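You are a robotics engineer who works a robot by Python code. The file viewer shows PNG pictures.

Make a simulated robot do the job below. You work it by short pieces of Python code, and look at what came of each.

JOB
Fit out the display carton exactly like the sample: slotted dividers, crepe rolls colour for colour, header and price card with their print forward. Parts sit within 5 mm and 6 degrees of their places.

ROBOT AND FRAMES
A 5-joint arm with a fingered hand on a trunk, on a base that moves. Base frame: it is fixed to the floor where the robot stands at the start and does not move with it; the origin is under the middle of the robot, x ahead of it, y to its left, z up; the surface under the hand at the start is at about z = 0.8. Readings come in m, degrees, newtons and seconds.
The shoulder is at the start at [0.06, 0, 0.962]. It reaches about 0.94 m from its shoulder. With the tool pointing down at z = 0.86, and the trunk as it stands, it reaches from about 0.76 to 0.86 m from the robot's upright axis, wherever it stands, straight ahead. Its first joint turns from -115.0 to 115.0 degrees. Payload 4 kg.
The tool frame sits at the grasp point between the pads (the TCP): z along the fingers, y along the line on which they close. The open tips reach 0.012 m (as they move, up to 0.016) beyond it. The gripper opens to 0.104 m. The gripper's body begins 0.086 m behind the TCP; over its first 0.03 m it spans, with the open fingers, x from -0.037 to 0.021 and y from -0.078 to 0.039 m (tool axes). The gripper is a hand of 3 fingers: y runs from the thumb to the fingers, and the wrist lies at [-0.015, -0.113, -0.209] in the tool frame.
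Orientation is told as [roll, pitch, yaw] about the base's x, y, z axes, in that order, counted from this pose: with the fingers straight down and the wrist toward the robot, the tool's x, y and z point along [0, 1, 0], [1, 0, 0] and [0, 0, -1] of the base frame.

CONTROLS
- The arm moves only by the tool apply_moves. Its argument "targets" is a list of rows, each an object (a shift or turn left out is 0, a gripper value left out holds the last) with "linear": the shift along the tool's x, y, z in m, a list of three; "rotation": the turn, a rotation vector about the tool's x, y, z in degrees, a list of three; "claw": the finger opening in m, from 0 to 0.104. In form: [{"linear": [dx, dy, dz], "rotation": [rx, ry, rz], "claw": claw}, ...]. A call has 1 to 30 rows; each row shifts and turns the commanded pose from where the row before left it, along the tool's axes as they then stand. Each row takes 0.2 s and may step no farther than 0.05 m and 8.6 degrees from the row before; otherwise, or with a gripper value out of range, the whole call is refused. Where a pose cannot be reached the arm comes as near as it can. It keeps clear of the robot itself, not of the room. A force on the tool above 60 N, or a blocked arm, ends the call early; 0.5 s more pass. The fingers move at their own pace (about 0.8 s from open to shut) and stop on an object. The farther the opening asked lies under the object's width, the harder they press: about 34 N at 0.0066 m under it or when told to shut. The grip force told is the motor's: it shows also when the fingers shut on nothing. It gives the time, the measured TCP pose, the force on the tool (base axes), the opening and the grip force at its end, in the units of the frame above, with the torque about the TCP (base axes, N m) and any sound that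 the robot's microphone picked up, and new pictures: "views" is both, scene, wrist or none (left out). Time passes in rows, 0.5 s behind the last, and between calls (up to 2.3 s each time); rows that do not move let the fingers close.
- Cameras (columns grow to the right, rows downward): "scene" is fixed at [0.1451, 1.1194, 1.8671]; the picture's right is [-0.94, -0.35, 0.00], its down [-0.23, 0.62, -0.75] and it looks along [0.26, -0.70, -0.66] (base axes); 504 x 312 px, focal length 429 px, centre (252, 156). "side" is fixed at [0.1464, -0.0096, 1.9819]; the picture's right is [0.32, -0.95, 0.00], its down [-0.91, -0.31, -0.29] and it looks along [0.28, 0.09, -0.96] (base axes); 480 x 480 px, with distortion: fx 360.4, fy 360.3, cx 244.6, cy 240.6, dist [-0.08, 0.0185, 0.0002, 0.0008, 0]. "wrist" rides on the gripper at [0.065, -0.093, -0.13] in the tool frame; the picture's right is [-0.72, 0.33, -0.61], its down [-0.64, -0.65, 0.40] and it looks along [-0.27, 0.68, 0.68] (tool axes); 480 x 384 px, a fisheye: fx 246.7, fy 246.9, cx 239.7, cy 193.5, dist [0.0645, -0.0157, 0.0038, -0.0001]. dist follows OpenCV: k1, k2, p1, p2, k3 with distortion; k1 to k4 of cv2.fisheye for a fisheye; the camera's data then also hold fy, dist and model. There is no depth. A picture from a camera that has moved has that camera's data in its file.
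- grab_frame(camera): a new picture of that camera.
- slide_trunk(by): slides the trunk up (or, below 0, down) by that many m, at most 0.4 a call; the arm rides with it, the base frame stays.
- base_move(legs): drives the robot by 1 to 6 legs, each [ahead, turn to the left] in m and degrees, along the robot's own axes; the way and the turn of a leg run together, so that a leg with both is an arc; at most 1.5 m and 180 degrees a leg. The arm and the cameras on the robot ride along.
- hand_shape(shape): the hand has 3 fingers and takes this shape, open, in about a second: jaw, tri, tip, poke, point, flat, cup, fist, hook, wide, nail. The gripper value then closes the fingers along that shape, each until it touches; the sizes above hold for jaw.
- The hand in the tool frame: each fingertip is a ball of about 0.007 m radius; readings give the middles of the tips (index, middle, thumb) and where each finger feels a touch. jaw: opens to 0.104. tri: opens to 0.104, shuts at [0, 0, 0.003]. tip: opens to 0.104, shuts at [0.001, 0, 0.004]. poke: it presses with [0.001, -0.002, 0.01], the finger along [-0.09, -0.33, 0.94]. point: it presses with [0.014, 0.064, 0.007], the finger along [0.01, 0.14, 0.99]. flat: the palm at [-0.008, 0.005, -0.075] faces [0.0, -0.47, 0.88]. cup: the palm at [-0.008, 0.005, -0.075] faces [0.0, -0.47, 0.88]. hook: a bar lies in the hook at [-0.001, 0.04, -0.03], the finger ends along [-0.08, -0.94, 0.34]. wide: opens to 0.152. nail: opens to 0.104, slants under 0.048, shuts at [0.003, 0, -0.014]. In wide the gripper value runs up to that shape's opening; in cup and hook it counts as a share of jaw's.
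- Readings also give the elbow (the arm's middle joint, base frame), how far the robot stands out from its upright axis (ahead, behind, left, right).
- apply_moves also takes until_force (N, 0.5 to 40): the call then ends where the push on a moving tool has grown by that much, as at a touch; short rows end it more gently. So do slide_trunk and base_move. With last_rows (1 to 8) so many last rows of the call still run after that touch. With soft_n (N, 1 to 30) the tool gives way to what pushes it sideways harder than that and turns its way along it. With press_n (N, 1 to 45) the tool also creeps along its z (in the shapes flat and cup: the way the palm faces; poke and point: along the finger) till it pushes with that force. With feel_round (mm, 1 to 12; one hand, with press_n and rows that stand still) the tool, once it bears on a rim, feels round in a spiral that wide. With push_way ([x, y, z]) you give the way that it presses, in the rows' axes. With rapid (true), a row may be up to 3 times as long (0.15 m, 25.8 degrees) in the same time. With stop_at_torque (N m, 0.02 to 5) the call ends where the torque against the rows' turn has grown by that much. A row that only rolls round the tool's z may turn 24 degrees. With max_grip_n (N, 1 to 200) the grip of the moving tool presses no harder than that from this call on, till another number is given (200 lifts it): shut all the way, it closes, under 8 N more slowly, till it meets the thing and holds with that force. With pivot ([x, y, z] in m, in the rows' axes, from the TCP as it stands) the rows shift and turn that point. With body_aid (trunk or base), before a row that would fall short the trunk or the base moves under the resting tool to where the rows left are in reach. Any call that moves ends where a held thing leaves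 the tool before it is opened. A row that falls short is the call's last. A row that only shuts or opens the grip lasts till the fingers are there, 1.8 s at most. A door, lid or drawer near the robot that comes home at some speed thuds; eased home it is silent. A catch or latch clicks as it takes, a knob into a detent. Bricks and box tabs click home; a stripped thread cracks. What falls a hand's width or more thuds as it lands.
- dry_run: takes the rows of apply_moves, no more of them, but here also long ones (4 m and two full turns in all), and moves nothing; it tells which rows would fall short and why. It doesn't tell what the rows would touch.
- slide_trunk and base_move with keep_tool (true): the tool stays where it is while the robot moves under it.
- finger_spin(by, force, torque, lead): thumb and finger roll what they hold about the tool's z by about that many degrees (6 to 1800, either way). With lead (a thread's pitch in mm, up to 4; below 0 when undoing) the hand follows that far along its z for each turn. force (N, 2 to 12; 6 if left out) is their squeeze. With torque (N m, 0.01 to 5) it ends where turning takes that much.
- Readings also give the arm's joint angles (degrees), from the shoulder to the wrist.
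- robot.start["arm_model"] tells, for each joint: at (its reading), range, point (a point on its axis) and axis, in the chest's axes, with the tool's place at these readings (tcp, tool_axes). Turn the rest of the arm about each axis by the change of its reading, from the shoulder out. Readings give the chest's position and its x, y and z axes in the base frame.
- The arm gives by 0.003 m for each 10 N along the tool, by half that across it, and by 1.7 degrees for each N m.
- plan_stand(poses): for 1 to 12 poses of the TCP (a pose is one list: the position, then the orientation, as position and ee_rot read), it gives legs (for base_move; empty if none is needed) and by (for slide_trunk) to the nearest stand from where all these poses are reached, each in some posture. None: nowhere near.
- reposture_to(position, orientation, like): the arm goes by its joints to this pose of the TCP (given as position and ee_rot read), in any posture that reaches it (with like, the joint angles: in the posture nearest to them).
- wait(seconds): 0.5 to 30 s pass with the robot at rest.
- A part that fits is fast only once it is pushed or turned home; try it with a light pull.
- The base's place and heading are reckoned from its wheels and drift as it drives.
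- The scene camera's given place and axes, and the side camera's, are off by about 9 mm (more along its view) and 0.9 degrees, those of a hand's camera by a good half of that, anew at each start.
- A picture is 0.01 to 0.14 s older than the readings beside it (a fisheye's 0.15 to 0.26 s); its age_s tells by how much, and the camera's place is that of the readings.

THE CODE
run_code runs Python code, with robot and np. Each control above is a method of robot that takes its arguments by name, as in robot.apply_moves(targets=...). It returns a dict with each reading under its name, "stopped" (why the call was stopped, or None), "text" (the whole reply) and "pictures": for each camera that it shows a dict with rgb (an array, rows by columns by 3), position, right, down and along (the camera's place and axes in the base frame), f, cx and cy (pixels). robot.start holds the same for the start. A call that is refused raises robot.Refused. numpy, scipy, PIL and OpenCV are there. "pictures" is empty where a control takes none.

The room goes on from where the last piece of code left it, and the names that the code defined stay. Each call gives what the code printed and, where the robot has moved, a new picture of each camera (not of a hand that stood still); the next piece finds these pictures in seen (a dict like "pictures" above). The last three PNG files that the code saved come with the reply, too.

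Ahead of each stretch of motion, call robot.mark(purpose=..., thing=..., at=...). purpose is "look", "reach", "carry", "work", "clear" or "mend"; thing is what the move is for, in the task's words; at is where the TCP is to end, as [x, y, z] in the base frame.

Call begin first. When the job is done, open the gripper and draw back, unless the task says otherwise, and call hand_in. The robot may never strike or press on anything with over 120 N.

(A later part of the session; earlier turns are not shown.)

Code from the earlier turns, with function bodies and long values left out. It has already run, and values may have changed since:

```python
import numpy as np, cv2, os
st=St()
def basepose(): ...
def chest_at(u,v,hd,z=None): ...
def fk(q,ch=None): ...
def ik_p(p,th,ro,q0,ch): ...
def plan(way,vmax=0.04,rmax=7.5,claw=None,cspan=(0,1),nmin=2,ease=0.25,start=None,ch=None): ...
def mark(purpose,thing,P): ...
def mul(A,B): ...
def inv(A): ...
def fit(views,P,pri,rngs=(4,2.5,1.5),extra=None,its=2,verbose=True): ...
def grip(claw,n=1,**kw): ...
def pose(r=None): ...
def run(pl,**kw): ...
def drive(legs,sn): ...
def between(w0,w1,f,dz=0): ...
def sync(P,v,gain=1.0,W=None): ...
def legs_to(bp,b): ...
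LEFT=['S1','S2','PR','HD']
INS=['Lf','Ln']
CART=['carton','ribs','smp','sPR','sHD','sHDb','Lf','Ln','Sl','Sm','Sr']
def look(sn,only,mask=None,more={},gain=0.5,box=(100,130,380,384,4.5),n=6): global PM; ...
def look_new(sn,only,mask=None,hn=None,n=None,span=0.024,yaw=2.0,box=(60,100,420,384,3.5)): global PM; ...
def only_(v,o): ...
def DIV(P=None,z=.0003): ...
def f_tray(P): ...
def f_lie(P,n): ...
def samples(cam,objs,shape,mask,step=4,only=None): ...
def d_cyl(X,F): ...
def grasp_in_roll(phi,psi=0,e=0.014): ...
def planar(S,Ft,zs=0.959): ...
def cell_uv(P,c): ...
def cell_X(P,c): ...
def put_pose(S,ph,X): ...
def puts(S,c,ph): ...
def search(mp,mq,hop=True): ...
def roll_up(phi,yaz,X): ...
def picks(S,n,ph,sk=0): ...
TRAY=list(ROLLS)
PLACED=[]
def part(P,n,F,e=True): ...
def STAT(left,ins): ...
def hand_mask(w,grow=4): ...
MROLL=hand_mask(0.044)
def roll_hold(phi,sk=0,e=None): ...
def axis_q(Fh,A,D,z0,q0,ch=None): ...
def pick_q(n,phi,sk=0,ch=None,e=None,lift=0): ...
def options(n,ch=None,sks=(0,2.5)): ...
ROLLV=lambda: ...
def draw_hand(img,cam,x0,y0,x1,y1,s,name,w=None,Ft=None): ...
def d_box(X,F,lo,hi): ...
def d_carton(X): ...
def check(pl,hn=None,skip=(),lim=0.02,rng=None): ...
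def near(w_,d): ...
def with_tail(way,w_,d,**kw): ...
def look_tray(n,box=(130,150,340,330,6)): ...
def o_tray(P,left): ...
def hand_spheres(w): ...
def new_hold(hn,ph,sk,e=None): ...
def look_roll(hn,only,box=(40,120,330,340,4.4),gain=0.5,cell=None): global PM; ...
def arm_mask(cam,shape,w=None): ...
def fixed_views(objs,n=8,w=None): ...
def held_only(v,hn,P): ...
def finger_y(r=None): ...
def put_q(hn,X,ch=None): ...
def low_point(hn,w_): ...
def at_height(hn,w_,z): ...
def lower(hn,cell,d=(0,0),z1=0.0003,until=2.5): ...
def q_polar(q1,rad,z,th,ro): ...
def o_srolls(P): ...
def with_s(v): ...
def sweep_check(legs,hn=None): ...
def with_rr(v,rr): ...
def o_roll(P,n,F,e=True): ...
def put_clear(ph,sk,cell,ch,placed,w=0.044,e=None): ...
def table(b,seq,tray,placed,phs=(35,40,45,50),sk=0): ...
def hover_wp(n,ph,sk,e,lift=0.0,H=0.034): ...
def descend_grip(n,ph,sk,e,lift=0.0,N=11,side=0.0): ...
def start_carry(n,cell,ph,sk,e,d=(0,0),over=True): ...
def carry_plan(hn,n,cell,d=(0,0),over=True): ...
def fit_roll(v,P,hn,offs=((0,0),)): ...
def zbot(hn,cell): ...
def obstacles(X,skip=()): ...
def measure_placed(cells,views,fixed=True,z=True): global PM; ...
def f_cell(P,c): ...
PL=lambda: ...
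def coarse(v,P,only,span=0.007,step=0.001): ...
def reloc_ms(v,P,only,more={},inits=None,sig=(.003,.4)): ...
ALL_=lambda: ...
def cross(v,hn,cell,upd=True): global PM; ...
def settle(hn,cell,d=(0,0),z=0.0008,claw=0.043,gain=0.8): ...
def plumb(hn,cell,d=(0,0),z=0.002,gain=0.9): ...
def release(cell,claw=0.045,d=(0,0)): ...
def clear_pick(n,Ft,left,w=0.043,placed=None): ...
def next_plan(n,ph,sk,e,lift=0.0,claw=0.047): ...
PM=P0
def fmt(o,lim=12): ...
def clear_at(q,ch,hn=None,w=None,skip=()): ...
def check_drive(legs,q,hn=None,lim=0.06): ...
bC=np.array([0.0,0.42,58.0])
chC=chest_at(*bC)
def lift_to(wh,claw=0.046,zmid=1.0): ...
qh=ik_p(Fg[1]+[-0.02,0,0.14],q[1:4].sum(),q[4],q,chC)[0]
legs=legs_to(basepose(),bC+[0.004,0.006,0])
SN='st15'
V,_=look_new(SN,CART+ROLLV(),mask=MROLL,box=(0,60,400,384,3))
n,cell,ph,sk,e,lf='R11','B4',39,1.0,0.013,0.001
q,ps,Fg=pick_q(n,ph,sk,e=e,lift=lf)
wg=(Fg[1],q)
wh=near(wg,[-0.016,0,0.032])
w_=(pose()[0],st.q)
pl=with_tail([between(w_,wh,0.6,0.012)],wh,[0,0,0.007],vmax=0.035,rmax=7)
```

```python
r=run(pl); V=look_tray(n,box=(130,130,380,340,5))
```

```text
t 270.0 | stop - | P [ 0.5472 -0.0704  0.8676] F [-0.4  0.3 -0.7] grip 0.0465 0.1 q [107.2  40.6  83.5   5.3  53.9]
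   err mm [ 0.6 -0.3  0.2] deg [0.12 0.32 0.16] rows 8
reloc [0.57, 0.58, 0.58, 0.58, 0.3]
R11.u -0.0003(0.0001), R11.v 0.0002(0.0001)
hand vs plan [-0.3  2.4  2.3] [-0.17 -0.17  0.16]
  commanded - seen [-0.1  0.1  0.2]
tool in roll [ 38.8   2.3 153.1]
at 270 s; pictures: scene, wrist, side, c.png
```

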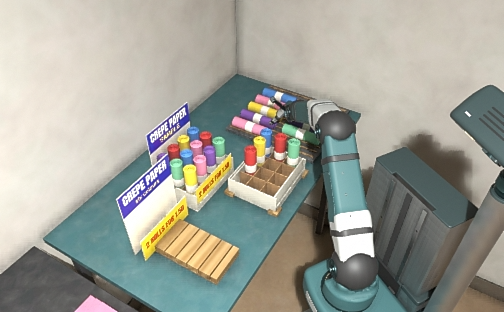

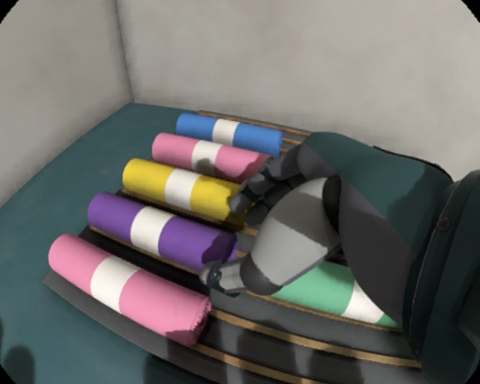

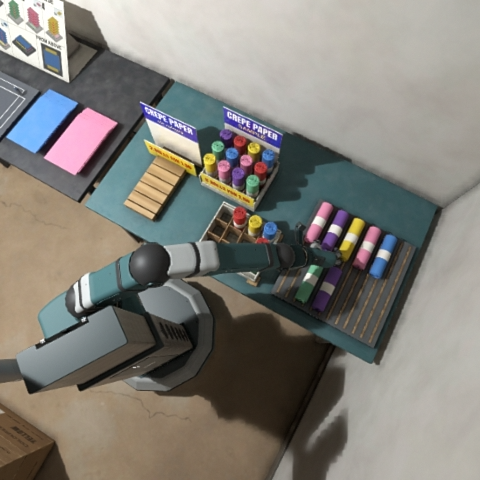

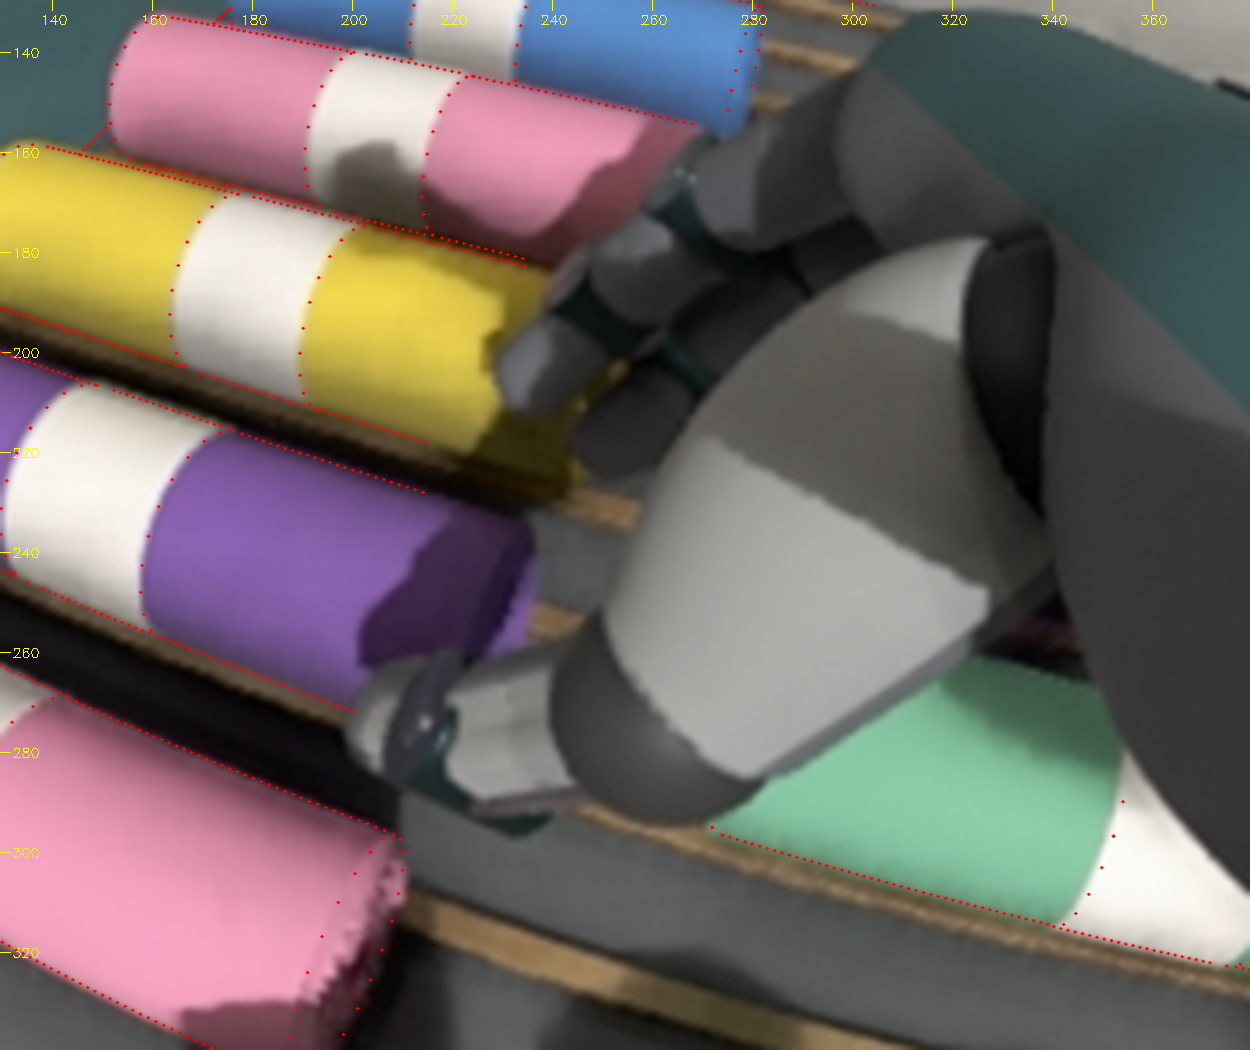

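```python
q,ps,Fg=pick_q(n,ph,sk,e=e,lift=lf); wg=(Fg[1],q); print(ps)
offs=[(-0.0165,0.0010,0.031),(-0.017,0.0003,0.026),(-0.0175,0,0.021),(-0.018,0,0.016),(-0.018,0,0.011),(-0.017,0,0.006),(-0.0145,0,0.002),(-0.010,0,0.0005),(-0.005,0,0),(-0.0015,0,0),(0,0,0)]
ws=[near(wg,o) for o in offs]; pl=([(p,fk(q_)[1]) for p,q_ in ws],[None]*len(ws),[q_ for p,q_ in ws])
check(pl,skip=('R12','R11'),lim=0.02)
r=run(pl,until_force=3)
V=look(SN,[x for x in ROLLV() if not x.startswith('R12')],mask=MROLL,more={n+'.u':(0,.002),n+'.v':(0,.0005)},box=(100,130,350,340,5),gain=0.3)
print(np.round(mul(inv(f_lie(PM,n)),V['tool'](PM))[1]*1e3,1))
```

```text
-1.1718371728454418
  rows 11 q min [106.  41.  81.   3.  54.] max [107.5  45.6  83.9   5.5  54. ] {'R10': (0.1, 'thumb', 8), 'R02': (3.1, 'middle', 6), 'tray': (9.2, 'middle', 8), 'R01': (19.0, 'body', 8)}
t 272.7 | stop - | P [ 0.5603 -0.0702  0.8342] F [-0.6 -1.   1.1] grip 0.0455 0.1 q [106.5  45.6  80.5   3.9  54.2]
   touch [None, None, [-0.0007, -0.0414, -0.0041]]
   err mm [-2.  -0.3 -1.2] deg [ 0.42  0.63 -0.25] rows 11
reloc [0.45, 0.44, 0.45, 0.44, 0.36]
R11.u -0.0007(0.0001), R11.v -0.0002(0.0001)
hand vs plan [-1.4 -1.1 -2.1] [ 0.2  -0.24 -0.15]
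NOT SYNCED
[  2.4  -0.8 138. ]
at 273 s; pictures: scene, wrist, side, c.png
```

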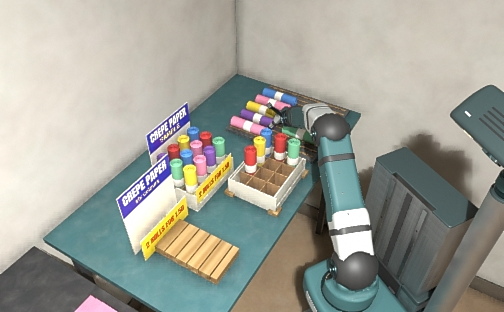

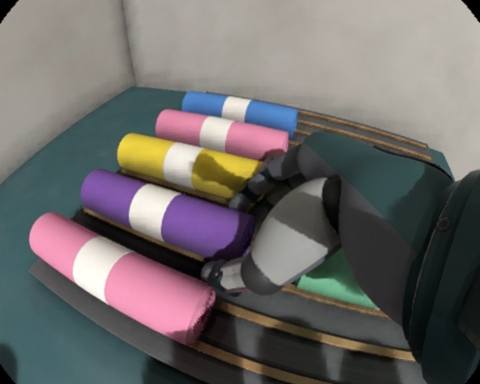

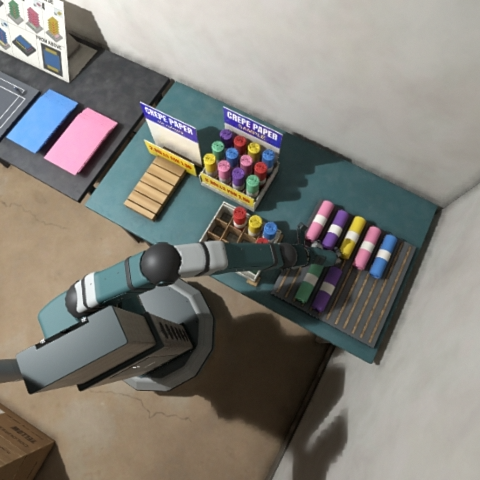

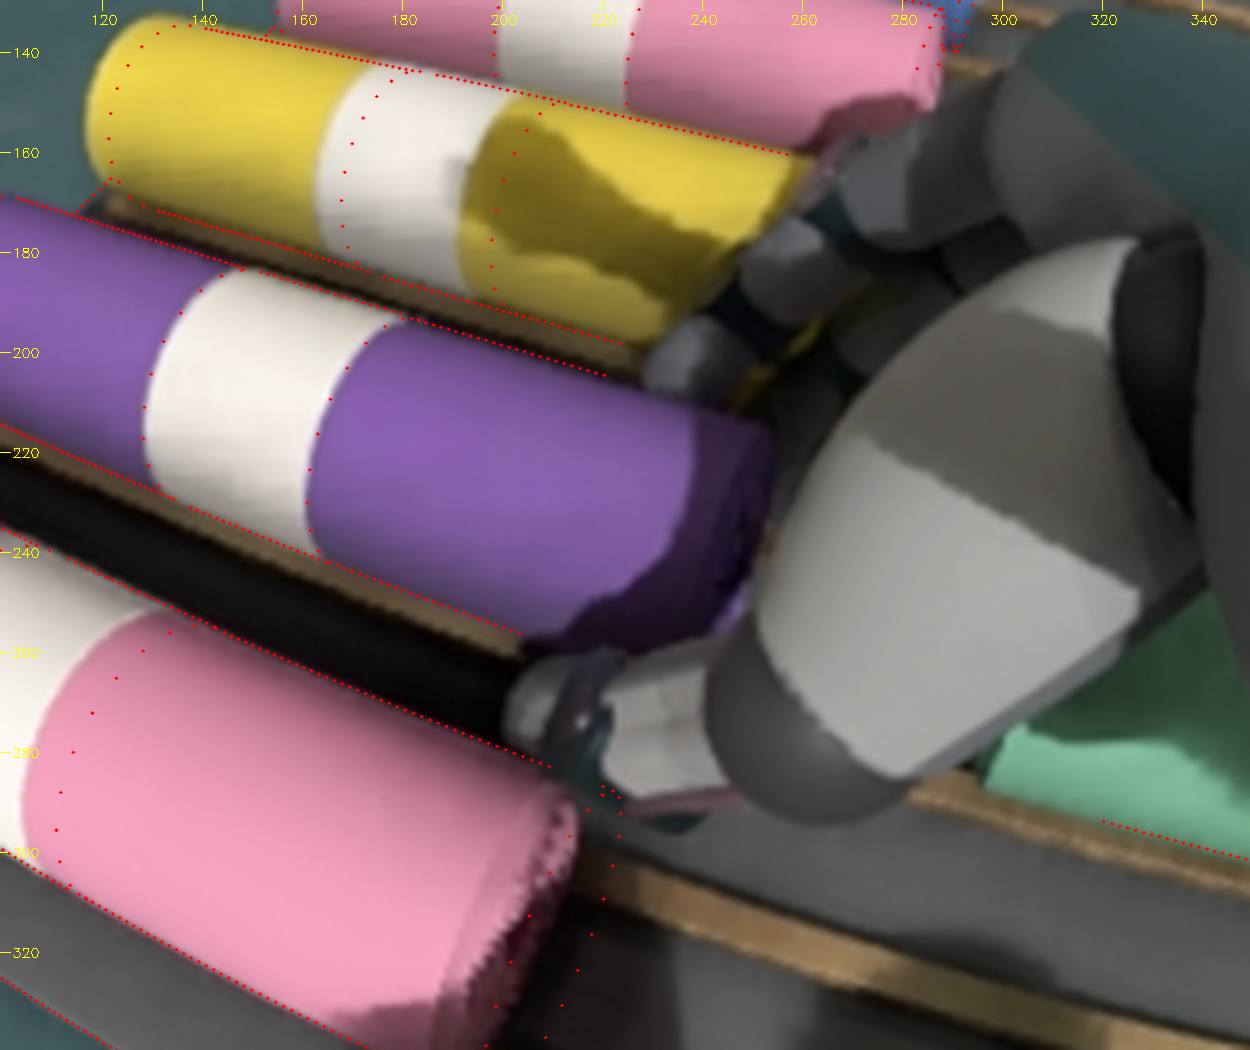

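```python
PM['R12.u']=0.006; PM['R10.u']=0.006
r=grip(0.0,max_grip_n=11)
HN,pl,c_=start_carry(n,cell,ph,sk,0.012,(0.0,0.002),over=True); print(c_)
```

```text
t 273.9 | stop - | P [ 0.5603 -0.0704  0.8342] F [-0.1  0.1  0.7] grip 0.0359 7.7 q [106.5  45.6  80.5   3.9  54.2]
   mean force [-0.11, -1.01, 0.38]
   touch [[0.0066, 0.0208, 0.0053], [-0.0098, 0.0187, 0.0034], [-0.0002, -0.0208, 0.0027]]
   tips [[0.0066, 0.0236, 0.0034], [-0.0113, 0.0236, 0.0037], [-0.0001, -0.0248, 0.0031]]
  rows 27 q min [ 77. -15.  80.   4. -62.] max [106.4  45.  127.3  27.   54. ] {'sample': (29.9, 'roll', 13), 'B3': (17.8, 'roll', 26), 'carton': (12.9, 'roll', 26)}
0.012856651972453989
at 274 s; pictures: scene, wrist, side
```

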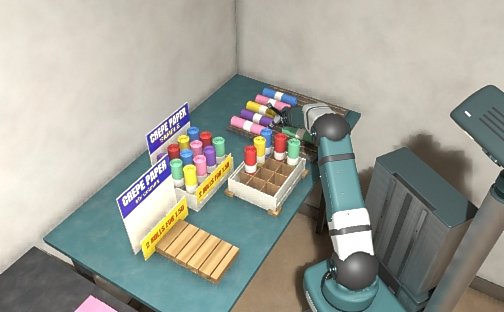

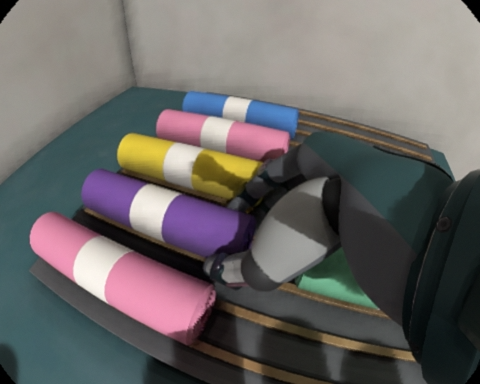

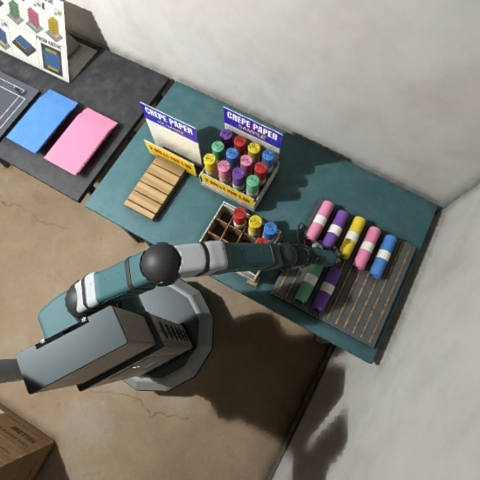

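```python
mark('carry','purple crepe roll',pl[0][-1][0]); r=run(pl)
V,HN=look_roll(HN,CART+[x for x in ROLLV() if not x.startswith(('R12','R10'))],box=(40,60,400,340,3.5),cell=cell)
cross(V,HN,cell)
```

```text
t 280.0 | stop - | P [0.4852 0.2826 1.0209] F [ 0.5  0.3 -0.6] grip 0.0344 7.4 q [ 77.7 -10.9 127.4   7.2 -62.3]
   touch [[0.0057, 0.0195, 0.0047], [-0.0097, 0.0178, 0.0031], [-0.0006, -0.0202, 0.0035]]
   err mm [0.8 0.1 2.8] deg [ 0.06  0.58 -0.06] rows 27
hold [(0.63, (0, 6)), (0.61, (0, 3)), (0.61, (3, 0)), (0.28, (0, -3)), (0.28, (0, 0)), (0.27, (-3, 0)), (0.21, (0, -6))]
hR11_v84.x -0.0019(0.0006), hR11_v84.y 0.0003(0.0004), hR11_v84.z -0.0019(0.0004), hR11_v84.a 0.3604(0.1528), hR11_v84.b 7.0051(0.1948), hr 0.0199(0.0001)
reloc [0.7]
hand vs plan [1.2 4.6 2.1] [0.06 0.54 0.04]
  commanded - seen [ 0.3 -0.  -0.4]
bottom vs cell [ 2.5 -1.6 78.9] top [  0.7   7.4 228.6]
hR11_v84.x -0.0011(0.0002), hR11_v84.z -0.0012(0.0002), hR11_v84.a 0.7646(0.1397), hR11_v84.b 6.7178(0.1521)
joint: bottom vs cell [ 0.7 -0.8 80.4] top [  0.2   8.  230.2]
at 280 s; pictures: scene, wrist, side, c.png
```

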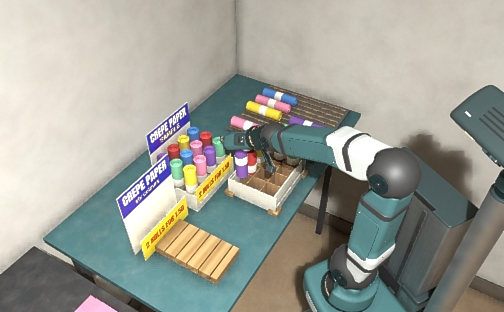

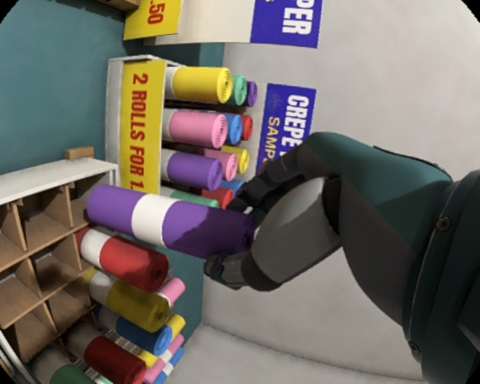

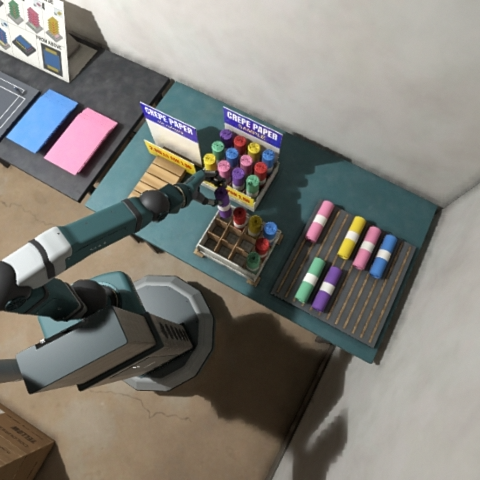

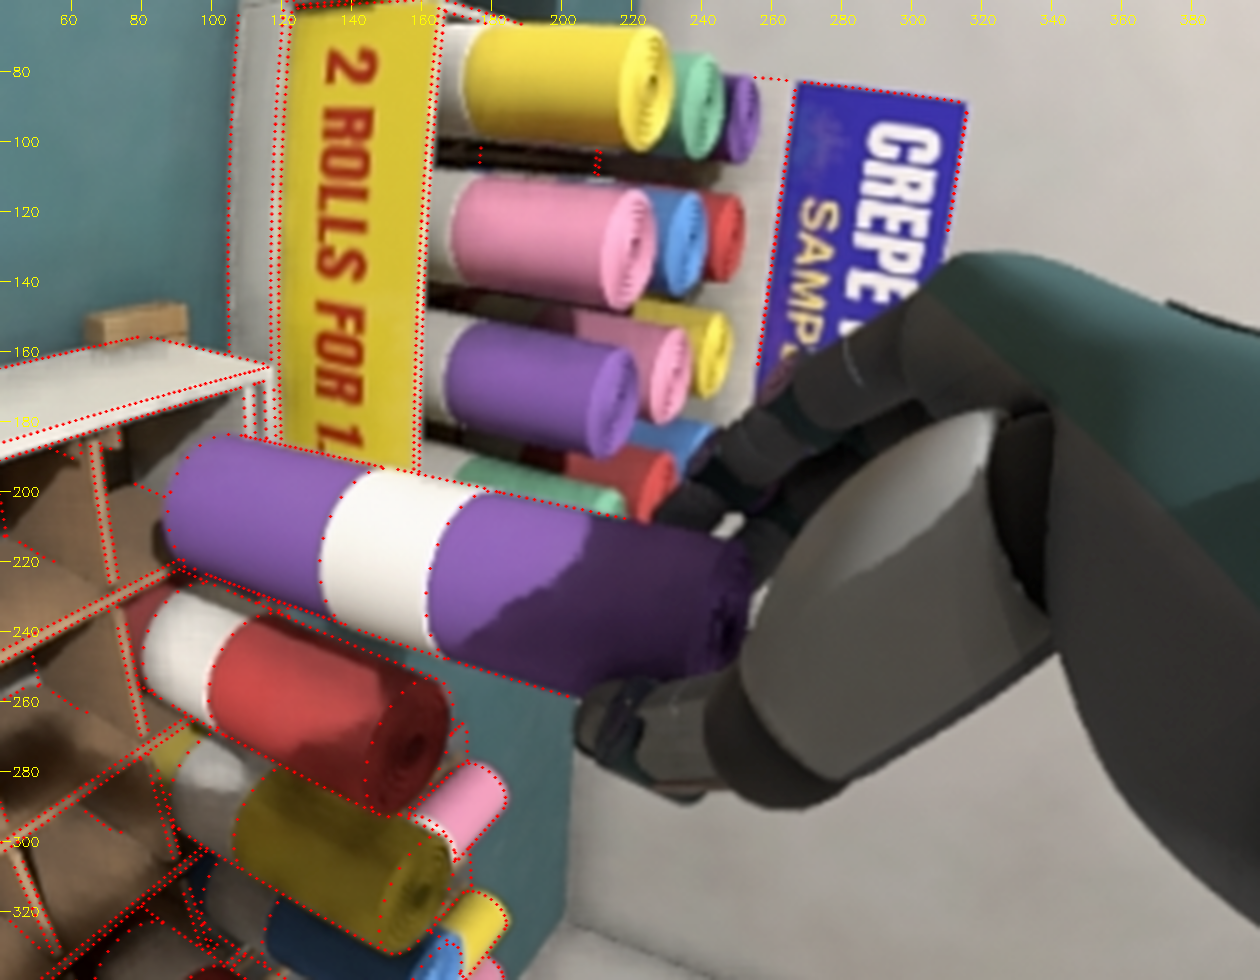

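```python
d=(0.0,0.0025); ONLY=lambda:CART+[x for x in ROLLV() if not x.startswith(('R12','R10'))]
r=lower(HN,cell,d,z1=0.0035)
V,HN=look_roll(HN,ONLY(),box=(40,60,400,340,3.5),cell=cell)
cross(V,HN,cell)
```

```text
correction mm [-0.3 -4.8  0.5] q [ 0.8  0.7 -1.6  2.1  3.7]
  rows 18 q min [ 78. -10. 127.  -5. -60.] max [ 78.5  -3.7 133.2   8.3 -58.5] {}
t 284.0 | stop - | P [0.4867 0.2796 0.9438] F [-0.4  0.  -0.4] grip 0.0343 8.0 q [ 78.5  -3.6 132.9  -4.3 -58.4]
   touch [[0.0061, 0.0192, 0.0046], [-0.0104, 0.0191, 0.0036], [-0.001, -0.0206, 0.0035]]
   err mm [ 1.2 -2.7  0. ] deg [ 0.09  0.   -0.15] rows 18
hold [(0.66, (0, 0))]
hR11_v85.x -0.0018(0.0006), hR11_v85.y 0.0000(0.0004), hR11_v85.z -0.0020(0.0004), hR11_v85.a 0.6512(0.2399), hR11_v85.b 7.9134(0.3015), hr 0.0198(0.0001)
reloc [0.61, 0.61, 0.61, 0.61, 0.36]
hand vs plan [ 1.  -0.8  1.1] [ 0.17  0.06 -0.08]
  commanded - seen [-0.4  0.5 -0.4]
bottom vs cell [ 3.  -0.8  3. ] top [  1.7   1.5 153. ]
hR11_v85.x -0.0017(0.0003), hR11_v85.z -0.0015(0.0003), hR11_v85.a 0.6001(0.2565), hR11_v85.b 7.4585(0.3042)
joint: bottom vs cell [2.3 0.1 4.2] top [  1.4   1.3 154.2]
at 284 s; pictures: scene, wrist, side, c.png
```

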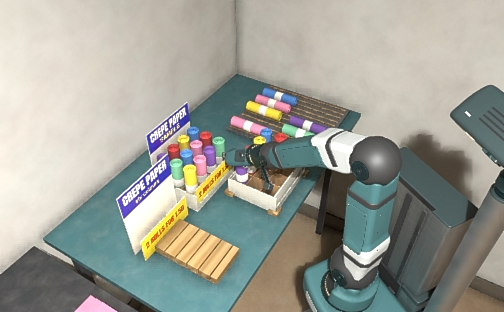

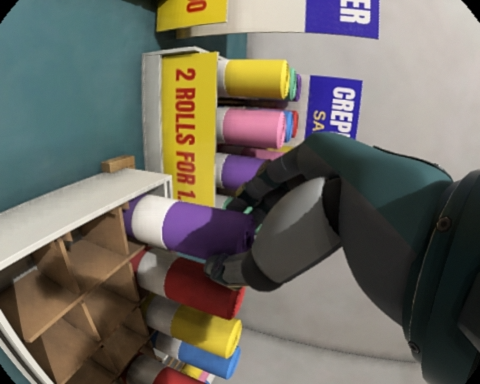

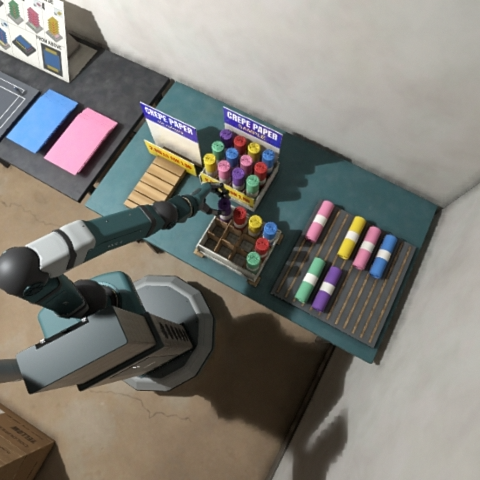

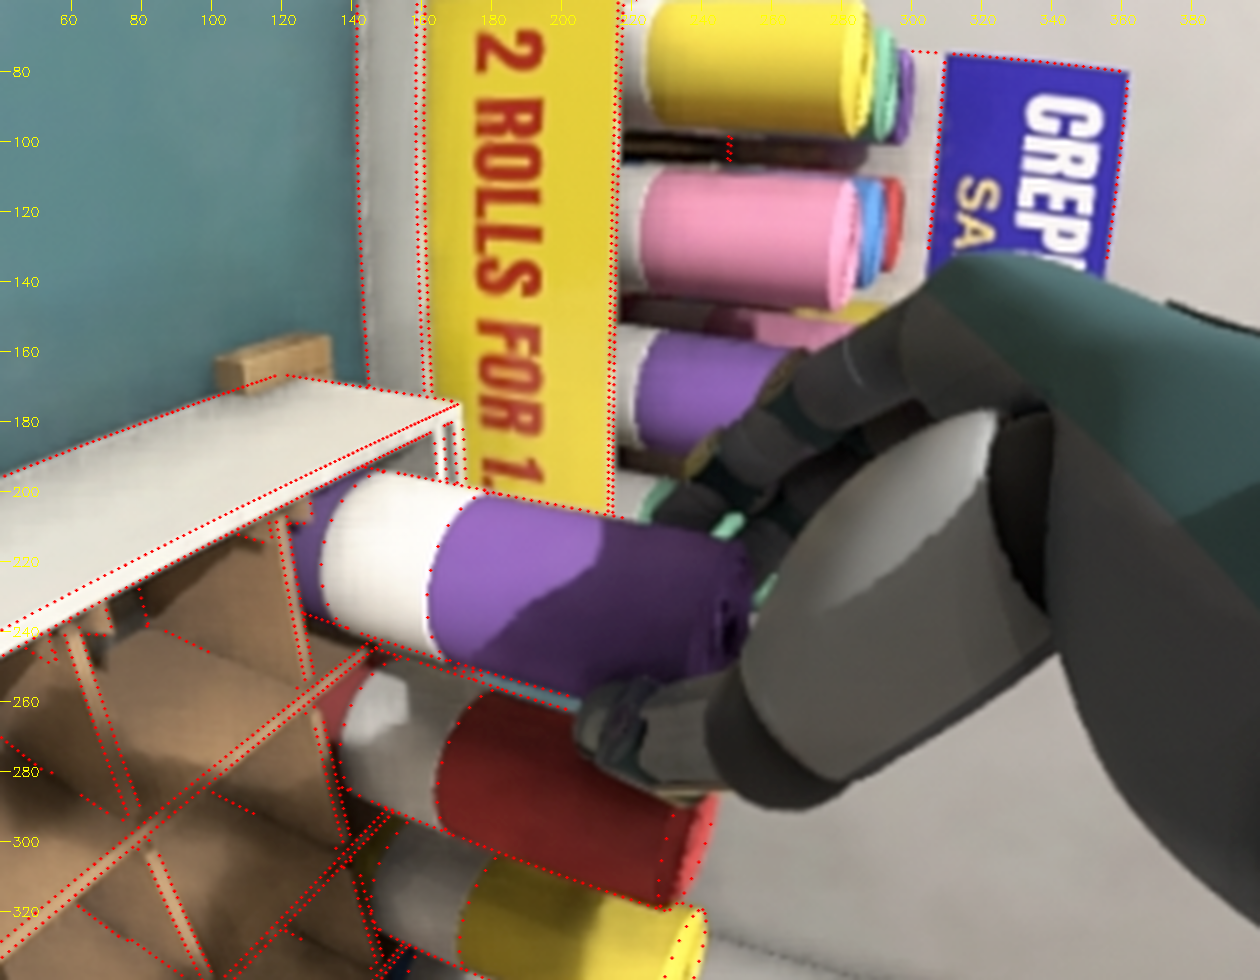

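```python
d=(0.0,0.0008); r=plumb(HN,cell,d,0.002,gain=0.9)
V=release(cell,0.046,d); measure_placed([cell],[V],z=False,fixed=True)
V=look(SN,ALL_(),mask=MROLL,more={'R10.u':(0,.003),'R12.u':(0,.003)},box=(40,60,400,384,3.2))
```

```text
plumb mm [-0.8 -0.9 -1.7] [ 0.2  0.2 -0.1  0.4  0.4]
t 285.0 | stop - | P [0.4846 0.2834 0.9422] F [-0.4 -0.3  0.1] grip 0.0343 7.6 q [ 78.6  -3.4 133.   -4.1 -58.2]
   touch [[0.0053, 0.0198, 0.0051], [-0.01, 0.0185, 0.003], [-0.001, -0.0197, 0.0031]]
   err mm [-0.6  2.2 -0.6] deg [-0.29 -0.09  0.13] rows 3
t 286.0 | stop - | P [0.4845 0.2835 0.9424] F [-1.1  0.   1.1] grip 0.0444 0.1 q [ 78.6  -3.4 133.   -4.1 -58.2]
   mean force [-0.05, -0.1, -0.5]
   tips [[0.006, 0.0297, 0.0038], [-0.011, 0.0291, 0.0038], [-0.0004, -0.0314, 0.0029]]
reloc [0.56, 0.56, 0.56, 0.55, 0.31]
hand vs plan [ 0.2  0.6 -1. ] [-0.17 -0.03  0.12]
  commanded - seen [-0.  -0.5  0.4]
v86 n 50 / 55 med|r| 0.38
scene_now n 25 / 29 med|r| 0.18
side_now n 27 / 34 med|r| 0.25
{'B4': [0.2, -0.6]} rfz 0.81
reloc [0.56, 0.56, 0.56, 0.56, 0.3]
R10.u 0.0000(0.0030), R12.u 0.0047(0.0005)
hand vs plan [ 0.   0.5 -0.4] [-0.06  0.04  0.1 ]
  commanded - seen [-0.  -0.2  0.2]
at 286 s; pictures: scene, wrist, side, c.png
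```

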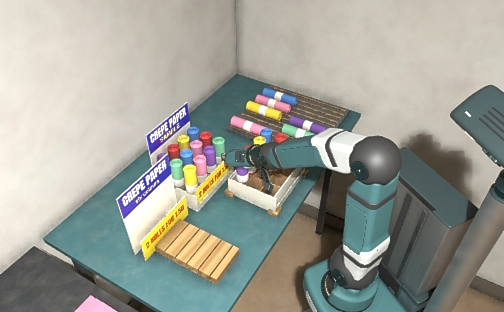

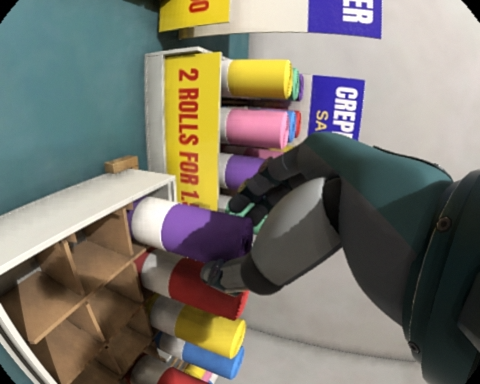

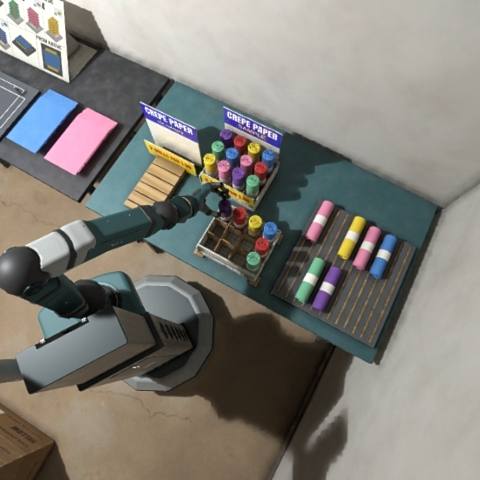

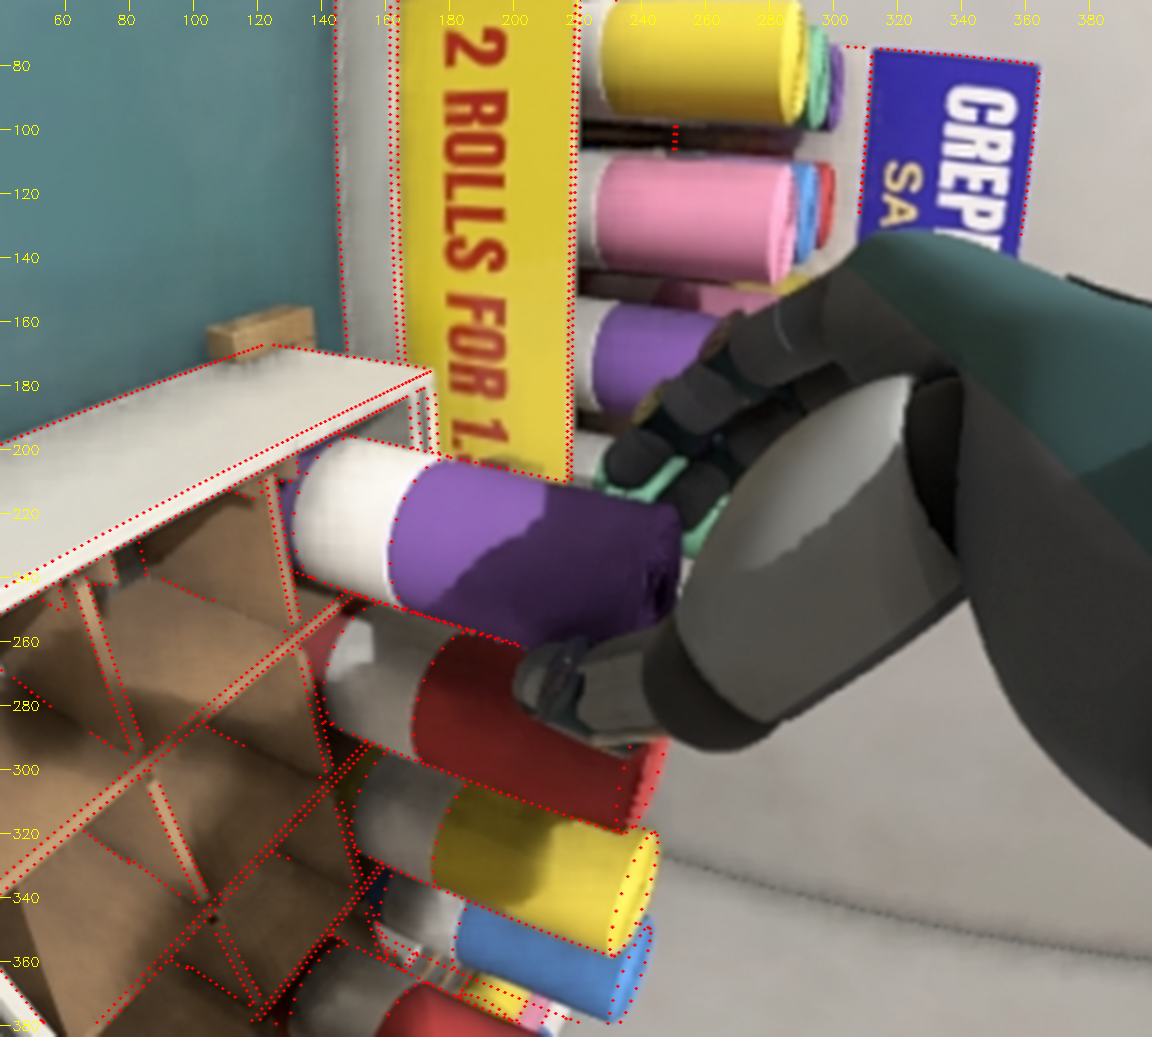

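```python
def look_tray(n,box=(130,150,340,330,6)):
    v=look(SN,ROLLV()+['carton'],mask=MROLL,more={n+'.u':(PM.get(n+'.u',0),.001),n+'.v':(PM.get(n+'.v',0),.0004)},box=box)
    Ft=v['tool'](PM); F=mul(inv(f_lie(PM,n)),Ft); print('tool in roll',np.round(F[1]*1e3,1)); return v
PM['R10.u']=0.005
S_=STAT(list(LEFT),list(INS)); nm=[x for c in TRAY for x in(c,c+'b')]
vs_=[only_(v,nm) for v in fixed_views(S_)]
Q,sd=fit(vs_,PM,{c+'.u':(PM.get(c+'.u',0),.004) for c in TRAY},rngs=(3,2,1.5)); print({c:round(Q[c+'.u']*1e3,1) for c in TRAY},{c:round(PM.get(c+'.u',0)*1e3,1) for c in TRAY})
print(basepose())
for b in([-0.125,0.20,58],[-0.11,0.215,58],[-0.14,0.21,58]):
    print('=====',b); ch=chest_at(*b); print('M2',put_clear(33,1,'M2',ch,PLACED,e=0.015))
    table(b,[('R14','M3'),('R02','F2'),('R13','F3'),('R01','M4'),('R12','F4')],[x for x in TRAY if x!='R10'],PLACED+['M2'],phs=(35,40,45,50),sk=1)
```

```text
scene_now n 217 / 228 med|r| 0.26
side_now n 523 / 564 med|r| 0.2
{'R01': 0.5, 'R02': -0.3, 'R10': 7.5, 'R12': 8.1, 'R13': 0.3, 'R14': 0.0} {'R01': 0.0, 'R02': 0.0, 'R10': 5.0, 'R12': 4.7, 'R13': 0.0, 'R14': 0.0}
[ 0.0056  0.425  57.7319]
===== [-0.125, 0.2, 58]
M2 (42, {'B2': (6.9, 'm'), 'B3': (2.2, 'm')}, (-9, 131))
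R14 M3 phi 35 psi -16 q1 98 q3 35 {'R13': (4.8, 't'), 'tray': (-2.3, 'm'), 'rail': (3.5, 'm')} | put 47 {'B4': (4.6, 'm')} (-10, 131)
R14 M3 phi 40 psi -13 q1 98 q3 48 {'R13': (4.0, 't'), 'tray': (-1.5, 'm'), 'rail': (4.2, 'm')} | put 44 {'B3': (7.4, 'm'), 'B4': (3.5, 'm')} (-8, 129)
R14 M3 phi 45 psi -10 q1 98 q3 56 {'R13': (3.1, 't'), 'tray': (-0.7, 'm'), 'rail': (4.9, 'm')} | put 42 {'B3': (5.5, 'm'), 'B4': (2.5, 'm')} (-6, 126)
R14 M3 phi 50 psi -7 q1 98 q3 62 {'R13': (1.7, 't'), 'tray': (0.3, 'm'), 'rail': (5.8, 'm')} | put 38 {'B3': (3.6, 'm'), 'B4': (2.0, 'm')} (-5, 123)
R02 F2 phi 35 psi -12 q1 101 q3 111 {'R01': (3.9, 't'), 'tray': (-0.7, 'm'), 'rail': (4.7, 'm')} | put 40 {'M2': (6.0, 'm'), 'M3': (2.3, 'm')} (-18, 140)
R02 F2 phi 40 psi -9 q1 101 q3 115 {'R01': (2.9, 't'), 'tray': (0.4, 'm'), 'rail': (5.6, 'm')} | put 38 {'M2': (4.4, 'm'), 'M3': (1.7, 'm')} (-16, 137)
R02 F2 phi 45 psi -5 q1 101 q3 119 {'R01': (1.3, 't'), 'tray': (1.8, 'm'), 'rail': (6.8, 'm')} | put 35 {'M2': (2.6, 'm'), 'M3': (1.7, 'm')} (-14, 134)
R02 F2 phi 50 psi -1 q1 101 q3 122 {'R01': (-0.9, 't'), 'tray': (3.5, 'm')} | put 32 {'M2': (0.2, 'm'), 'M3': (0.7, 'i')} (-13, 131)
R13 F3 phi 35 psi -19 q1 95 q3 53 {'R12': (5.9, 't'), 'tray': (-3.8, 'm'), 'rail': (2.4, 'm')} | put 47 {} (-19, 141)
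R13 F3 phi 40 psi -17 q1 95 q3 61 {'R12': (5.2, 't'), 'tray': (-3.4, 'm'), 'rail': (2.8, 'm')} | put 44 {'M3': (7.4, 'm')} (-17, 138)
R13 F3 phi 45 psi -15 q1 95 q3 67 {'R12': (4.5, 't'), 'tray': (-3.0, 'm'), 'rail': (3.3, 'm')} | put 42 {'M3': (5.5, 'm')} (-16, 135)
R13 F3 phi 50 psi -13 q1 95 q3 73 {'R12': (4.0, 't'), 'tray': (-2.5, 'm'), 'rail': (3.7, 'm')} | put 38 {'M3': (3.6, 'm')} (-14, 132)
R01 M4 phi 35 psi -17 q1 97 q3 117 {'tray': (-3.0, 'm'), 'rail': (3.0, 'm')} | put 53 {} (-10, 131)
R01 M4 phi 40 psi -15 q1 97 q3 121 {'tray': (-2.4, 'm'), 'rail': (3.6, 'm')} | put 50 {} (-8, 129)
R01 M4 phi 45 psi -12 q1 97 q3 124 {'tray': (-1.7, 'm'), 'rail': (4.2, 'm')} | put 47 {} (-7, 126)
R01 M4 phi 50 psi -10 q1 97 q3 127 {'tray': (-1.0, 'm'), 'rail': (4.8, 'm')} | put 44 {'B4': (6.3, 'm')} (-5, 123)
R12 F4 phi 45 psi -19 q1 91 q3 75 {'tray': (-5.2, 'm'), 'rail': (1.7, 'm')} | put 48 {} (-16, 135)
R12 F4 phi 50 psi -18 q1 91 q3 79 {'tray': (-5.1, 'm'), 'rail': (1.9, 'm')} | put 45 {'M4': (6.5, 'm')} (-14, 132)
===== [-0.11, 0.215, 58]
M2 (40, {'B2': (6.1, 'm'), 'B3': (1.4, 'm')}, (-11, 134))
R14 M3 phi 35 psi -14 q1 100 q3 39 {'R13': (4.3, 't'), 'tray': (-1.5, 'm'), 'rail': (4.1, 'm')} | put 45 {'B4': (4.0, 'm')} (-12, 134)
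R14 M3 phi 40 psi -11 q1 100 q3 50 {'R13': (3.5, 't'), 'tray': (-0.6, 'm'), 'rail': (4.9, 'm')} | put 43 {'B3': (6.6, 'm'), 'B4': (2.9, 'm')} (-11, 131)
R14 M3 phi 45 psi -8 q1 100 q3 59 {'R13': (2.3, 't'), 'tray': (0.5, 'm'), 'rail': (5.8, 'm')} | put 40 {'B3': (4.8, 'm'), 'B4': (2.1, 'm')} (-9, 128)
R14 M3 phi 50 psi -4 q1 100 q3 65 {'R13': (0.5, 't'), 'tray': (1.8, 'm'), 'rail': (6.9, 'm')} | put 37 {'B3': (2.7, 'm'), 'B4': (2.0, 'm')} (-7, 125)
R02 F2 phi 35 psi -10 q1 103 q3 112 {'R01': (3.3, 't'), 'tray': (0.5, 'm'), 'rail': (5.6, 'm')} | put 38 {'M2': (5.1, 'm'), 'M3': (1.7, 'm')} (-20, 141)
R02 F2 phi 40 psi -6 q1 103 q3 117 {'R01': (1.8, 't'), 'tray': (2.0, 'm'), 'rail': (6.8, 'm')} | put 36 {'M2': (3.5, 'm'), 'M3': (1.4, 'm')} (-18, 139)
R02 F2 phi 45 psi -1 q1 103 q3 121 {'R01': (-0.4, 't'), 'tray': (3.7, 'm')} | put 33 {'M2': (1.5, 'm'), 'M3': (1.6, 'i')} (-16, 136)
R02 F2 phi 50 psi 4 q1 103 q3 124 {'R01': (-3.0, 't'), 'tray': (6.0, 'm')} | put 30 {'M2': (-1.1, 'm'), 'M3': (-0.6, 'i')} (-15, 133)
R13 F3 phi 35 psi -17 q1 96 q3 56 {'R12': (5.4, 't'), 'tray': (-3.1, 'm'), 'rail': (2.9, 'm')} | put 45 {} (-21, 143)
R13 F3 phi 40 psi -15 q1 96 q3 64 {'R12': (4.6, 't'), 'tray': (-2.6, 'm'), 'rail': (3.4, 'm')} | put 42 {'M3': (6.5, 'm')} (-20, 140)
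R13 F3 phi 45 psi -13 q1 96 q3 70 {'R12': (4.0, 't'), 'tray': (-2.0, 'm'), 'rail': (4.0, 'm')} | put 40 {'M3': (4.6, 'm')} (-18, 137)
R13 F3 phi 50 psi -10 q1 96 q3 75 {'R12': (3.0, 't'), 'tray': (-1.3, 'm'), 'rail': (4.6, 'm')} | put 36 {'M3': (2.6, 'm')} (-16, 135)
R01 M4 phi 35 psi -15 q1 99 q3 118 {'tray': (-1.9, 'm'), 'rail': (3.8, 'm')} | put 51 {} (-12, 134)
R01 M4 phi 40 psi -12 q1 99 q3 122 {'tray': (-1.1, 'm'), 'rail': (4.5, 'm')} | put 49 {} (-11, 131)
R01 M4 phi 45 psi -9 q1 99 q3 126 {'tray': (-0.1, 'm'), 'rail': (5.3, 'm')} | put 46 {'B4': (7.6, 'm')} (-9, 129)
R01 M4 phi 50 psi -6 q1 99 q3 129 {'tray': (1.0, 'm'), 'rail': (6.3, 'm')} | put 43 {'B4': (5.5, 'm')} (-7, 126)
R12 F4 phi 40 psi -19 q1 92 q3 72 {'tray': (-4.5, 'm'), 'rail': (2.0, 'm')} | put 49 {} (-20, 141)
R12 F4 phi 45 psi -17 q1 92 q3 77 {'tray': (-4.3, 'm'), 'rail': (2.3, 'm')} | put 46 {'M4': (7.8, 'm')} (-18, 138)
R12 F4 phi 50 psi -16 q1 92 q3 82 {'tray': (-4.1, 'm'), 'rail': (2.6, 'm')} | put 43 {'M4': (5.7, 'm')} (-16, 135)
===== [-0.14, 0.21, 58]
M2 (41, {'B2': (6.5, 'm'), 'B3': (1.8, 'm')}, (-7, 128))
axis_q poor 0.01089612631763457
R14 M3 phi 35 psi -15 q1 98 q3 12 {'R13': (4.3, 't'), 'tray': (-2.0, 'm'), 'rail': (3.5, 'm')} | put 46 {'B4': (4.2, 'm')} (-7, 129)
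R14 M3 phi 40 psi -13 q1 98 q3 36 {'R13': (4.1, 't'), 'tray': (-1.6, 'm'), 'rail': (4.1, 'm')} | put 43 {'B3': (6.9, 'm'), 'B4': (3.2, 'm')} (-6, 126)
R14 M3 phi 45 psi -10 q1 98 q3 47 {'R13': (3.2, 't'), 'tray': (-0.8, 'm'), 'rail': (4.9, 'm')} | put 41 {'B3': (5.1, 'm'), 'B4': (2.3, 'm')} (-4, 123)
R14 M3 phi 50 psi -7 q1 98 q3 55 {'R13': (1.9, 't'), 'tray': (0.2, 'm'), 'rail': (5.7, 'm')} | put 37 {'B3': (3.1, 'm'), 'B4': (2.0, 'm')} (-2, 120)
R02 F2 phi 35 psi -13 q1 101 q3 107 {'R01': (4.0, 't'), 'tray': (-0.8, 'm'), 'rail': (4.6, 'm')} | put 39 {'M2': (5.6, 'm'), 'M3': (2.0, 'm')} (-15, 137)
R02 F2 phi 40 psi -9 q1 101 q3 111 {'R01': (3.1, 't'), 'tray': (0.3, 'm'), 'rail': (5.5, 'm')} | put 37 {'M2': (4.0, 'm'), 'M3': (1.6, 'm')} (-13, 134)
R02 F2 phi 45 psi -6 q1 101 q3 115 {'R01': (1.5, 't'), 'tray': (1.5, 'm'), 'rail': (6.6, 'm')} | put 34 {'M2': (2.1, 'm'), 'M3': (1.7, 'm')} (-12, 131)
R02 F2 phi 50 psi -2 q1 101 q3 119 {'R01': (-0.6, 't'), 'tray': (3.1, 'm')} | put 31 {'M2': (-0.4, 'm'), 'M3': (0.1, 'i')} (-10, 128)
R13 F3 phi 35 psi -19 q1 95 q3 44 {'R12': (5.9, 't'), 'tray': (-3.8, 'm'), 'rail': (2.4, 'm')} | put 46 {} (-16, 138)
R13 F3 phi 40 psi -17 q1 95 q3 53 {'R12': (5.2, 't'), 'tray': (-3.4, 'm'), 'rail': (2.8, 'm')} | put 43 {'M3': (6.8, 'm')} (-15, 135)
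R13 F3 phi 45 psi -15 q1 95 q3 61 {'R12': (4.6, 't'), 'tray': (-3.0, 'm'), 'rail': (3.2, 'm')} | put 40 {'M3': (5.0, 'm')} (-13, 132)
R13 F3 phi 50 psi -13 q1 95 q3 66 {'R12': (4.0, 't'), 'tray': (-2.5, 'm'), 'rail': (3.7, 'm')} | put 37 {'M3': (3.0, 'm')} (-11, 130)
R01 M4 phi 35 psi -17 q1 96 q3 113 {'tray': (-3.0, 'm'), 'rail': (3.0, 'm')} | put 51 {} (-7, 129)
R01 M4 phi 40 psi -15 q1 96 q3 117 {'tray': (-2.5, 'm'), 'rail': (3.5, 'm')} | put 49 {} (-6, 126)
R01 M4 phi 45 psi -12 q1 96 q3 121 {'tray': (-1.8, 'm'), 'rail': (4.1, 'm')} | put 46 {'B4': (7.7, 'm')} (-4, 123)
R01 M4 phi 50 psi -10 q1 96 q3 124 {'tray': (-1.1, 'm'), 'rail': (4.7, 'm')} | put 43 {'B4': (5.7, 'm')} (-2, 120)
R12 F4 phi 45 psi -19 q1 91 q3 69 {'tray': (-5.2, 'm'), 'rail': (1.7, 'm')} | put 47 {'M4': (7.9, 'm')} (-13, 133)
R12 F4 phi 50 psi -18 q1 91 q3 74 {'tray': (-5.1, 'm'), 'rail': (1.9, 'm')} | put 43 {'M4': (5.9, 'm')} (-11, 130)
at 286 s; pictures: none, as the robot has not moved
```

```python
PM['R10.u']=0.0072; PM['R12.u']=0.0078
n,cell,ph,sk,e,lf='R10','M2',34,1.0,0.0155,0.0015
pl,c_=next_plan(n,ph,sk,e,lf); print(c_)
if c_>0.011:
    mark('reach','pink crepe roll',pick_q(n,ph,sk,e=e,lift=lf)[2][1]); r=run(pl); V=look_tray(n,box=(130,130,380,340,5))
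```

```text
R10 psi -10.5 q [103.   42.7  81.2  15.5  58.1] {'tray': (1.9, 'middle'), 'rail': (6.1, 'middle'), 'B1': (22.2, 'arm'), 'M1': (23.0, 'arm')}
  rows 27 q min [ 79.  -7.  78.  -4. -58.] max [103.5  40.7 132.8  26.8  58.1] {'B4': (19.4, 'index', 4), 'R10': (15.7, 'middle', 26)}
0.015722021019341437
t 291.7 | stop - | P [ 0.572  -0.0172  0.8691] F [-0.3 -0.1 -0.4] grip 0.0457 0.0 q [103.4  40.6  78.9  19.8  58.1]
   err mm [-0.1 -0.3 -0.3] deg [-0.15 -0.12 -0.06] rows 27
reloc [0.53, 0.54, 0.55, 0.18, 0.54]
R10.u 0.0075(0.0002), R10.v 0.0000(0.0001)
hand vs plan [-2.  -6.1  3.3] [ 0.37 -0.65  0.1 ]
  commanded - seen [0.5 0.  0.3]
tool in roll [ 41.8 -12.9 136.7]
at 292 s; pictures: scene, wrist, side, c.png
```

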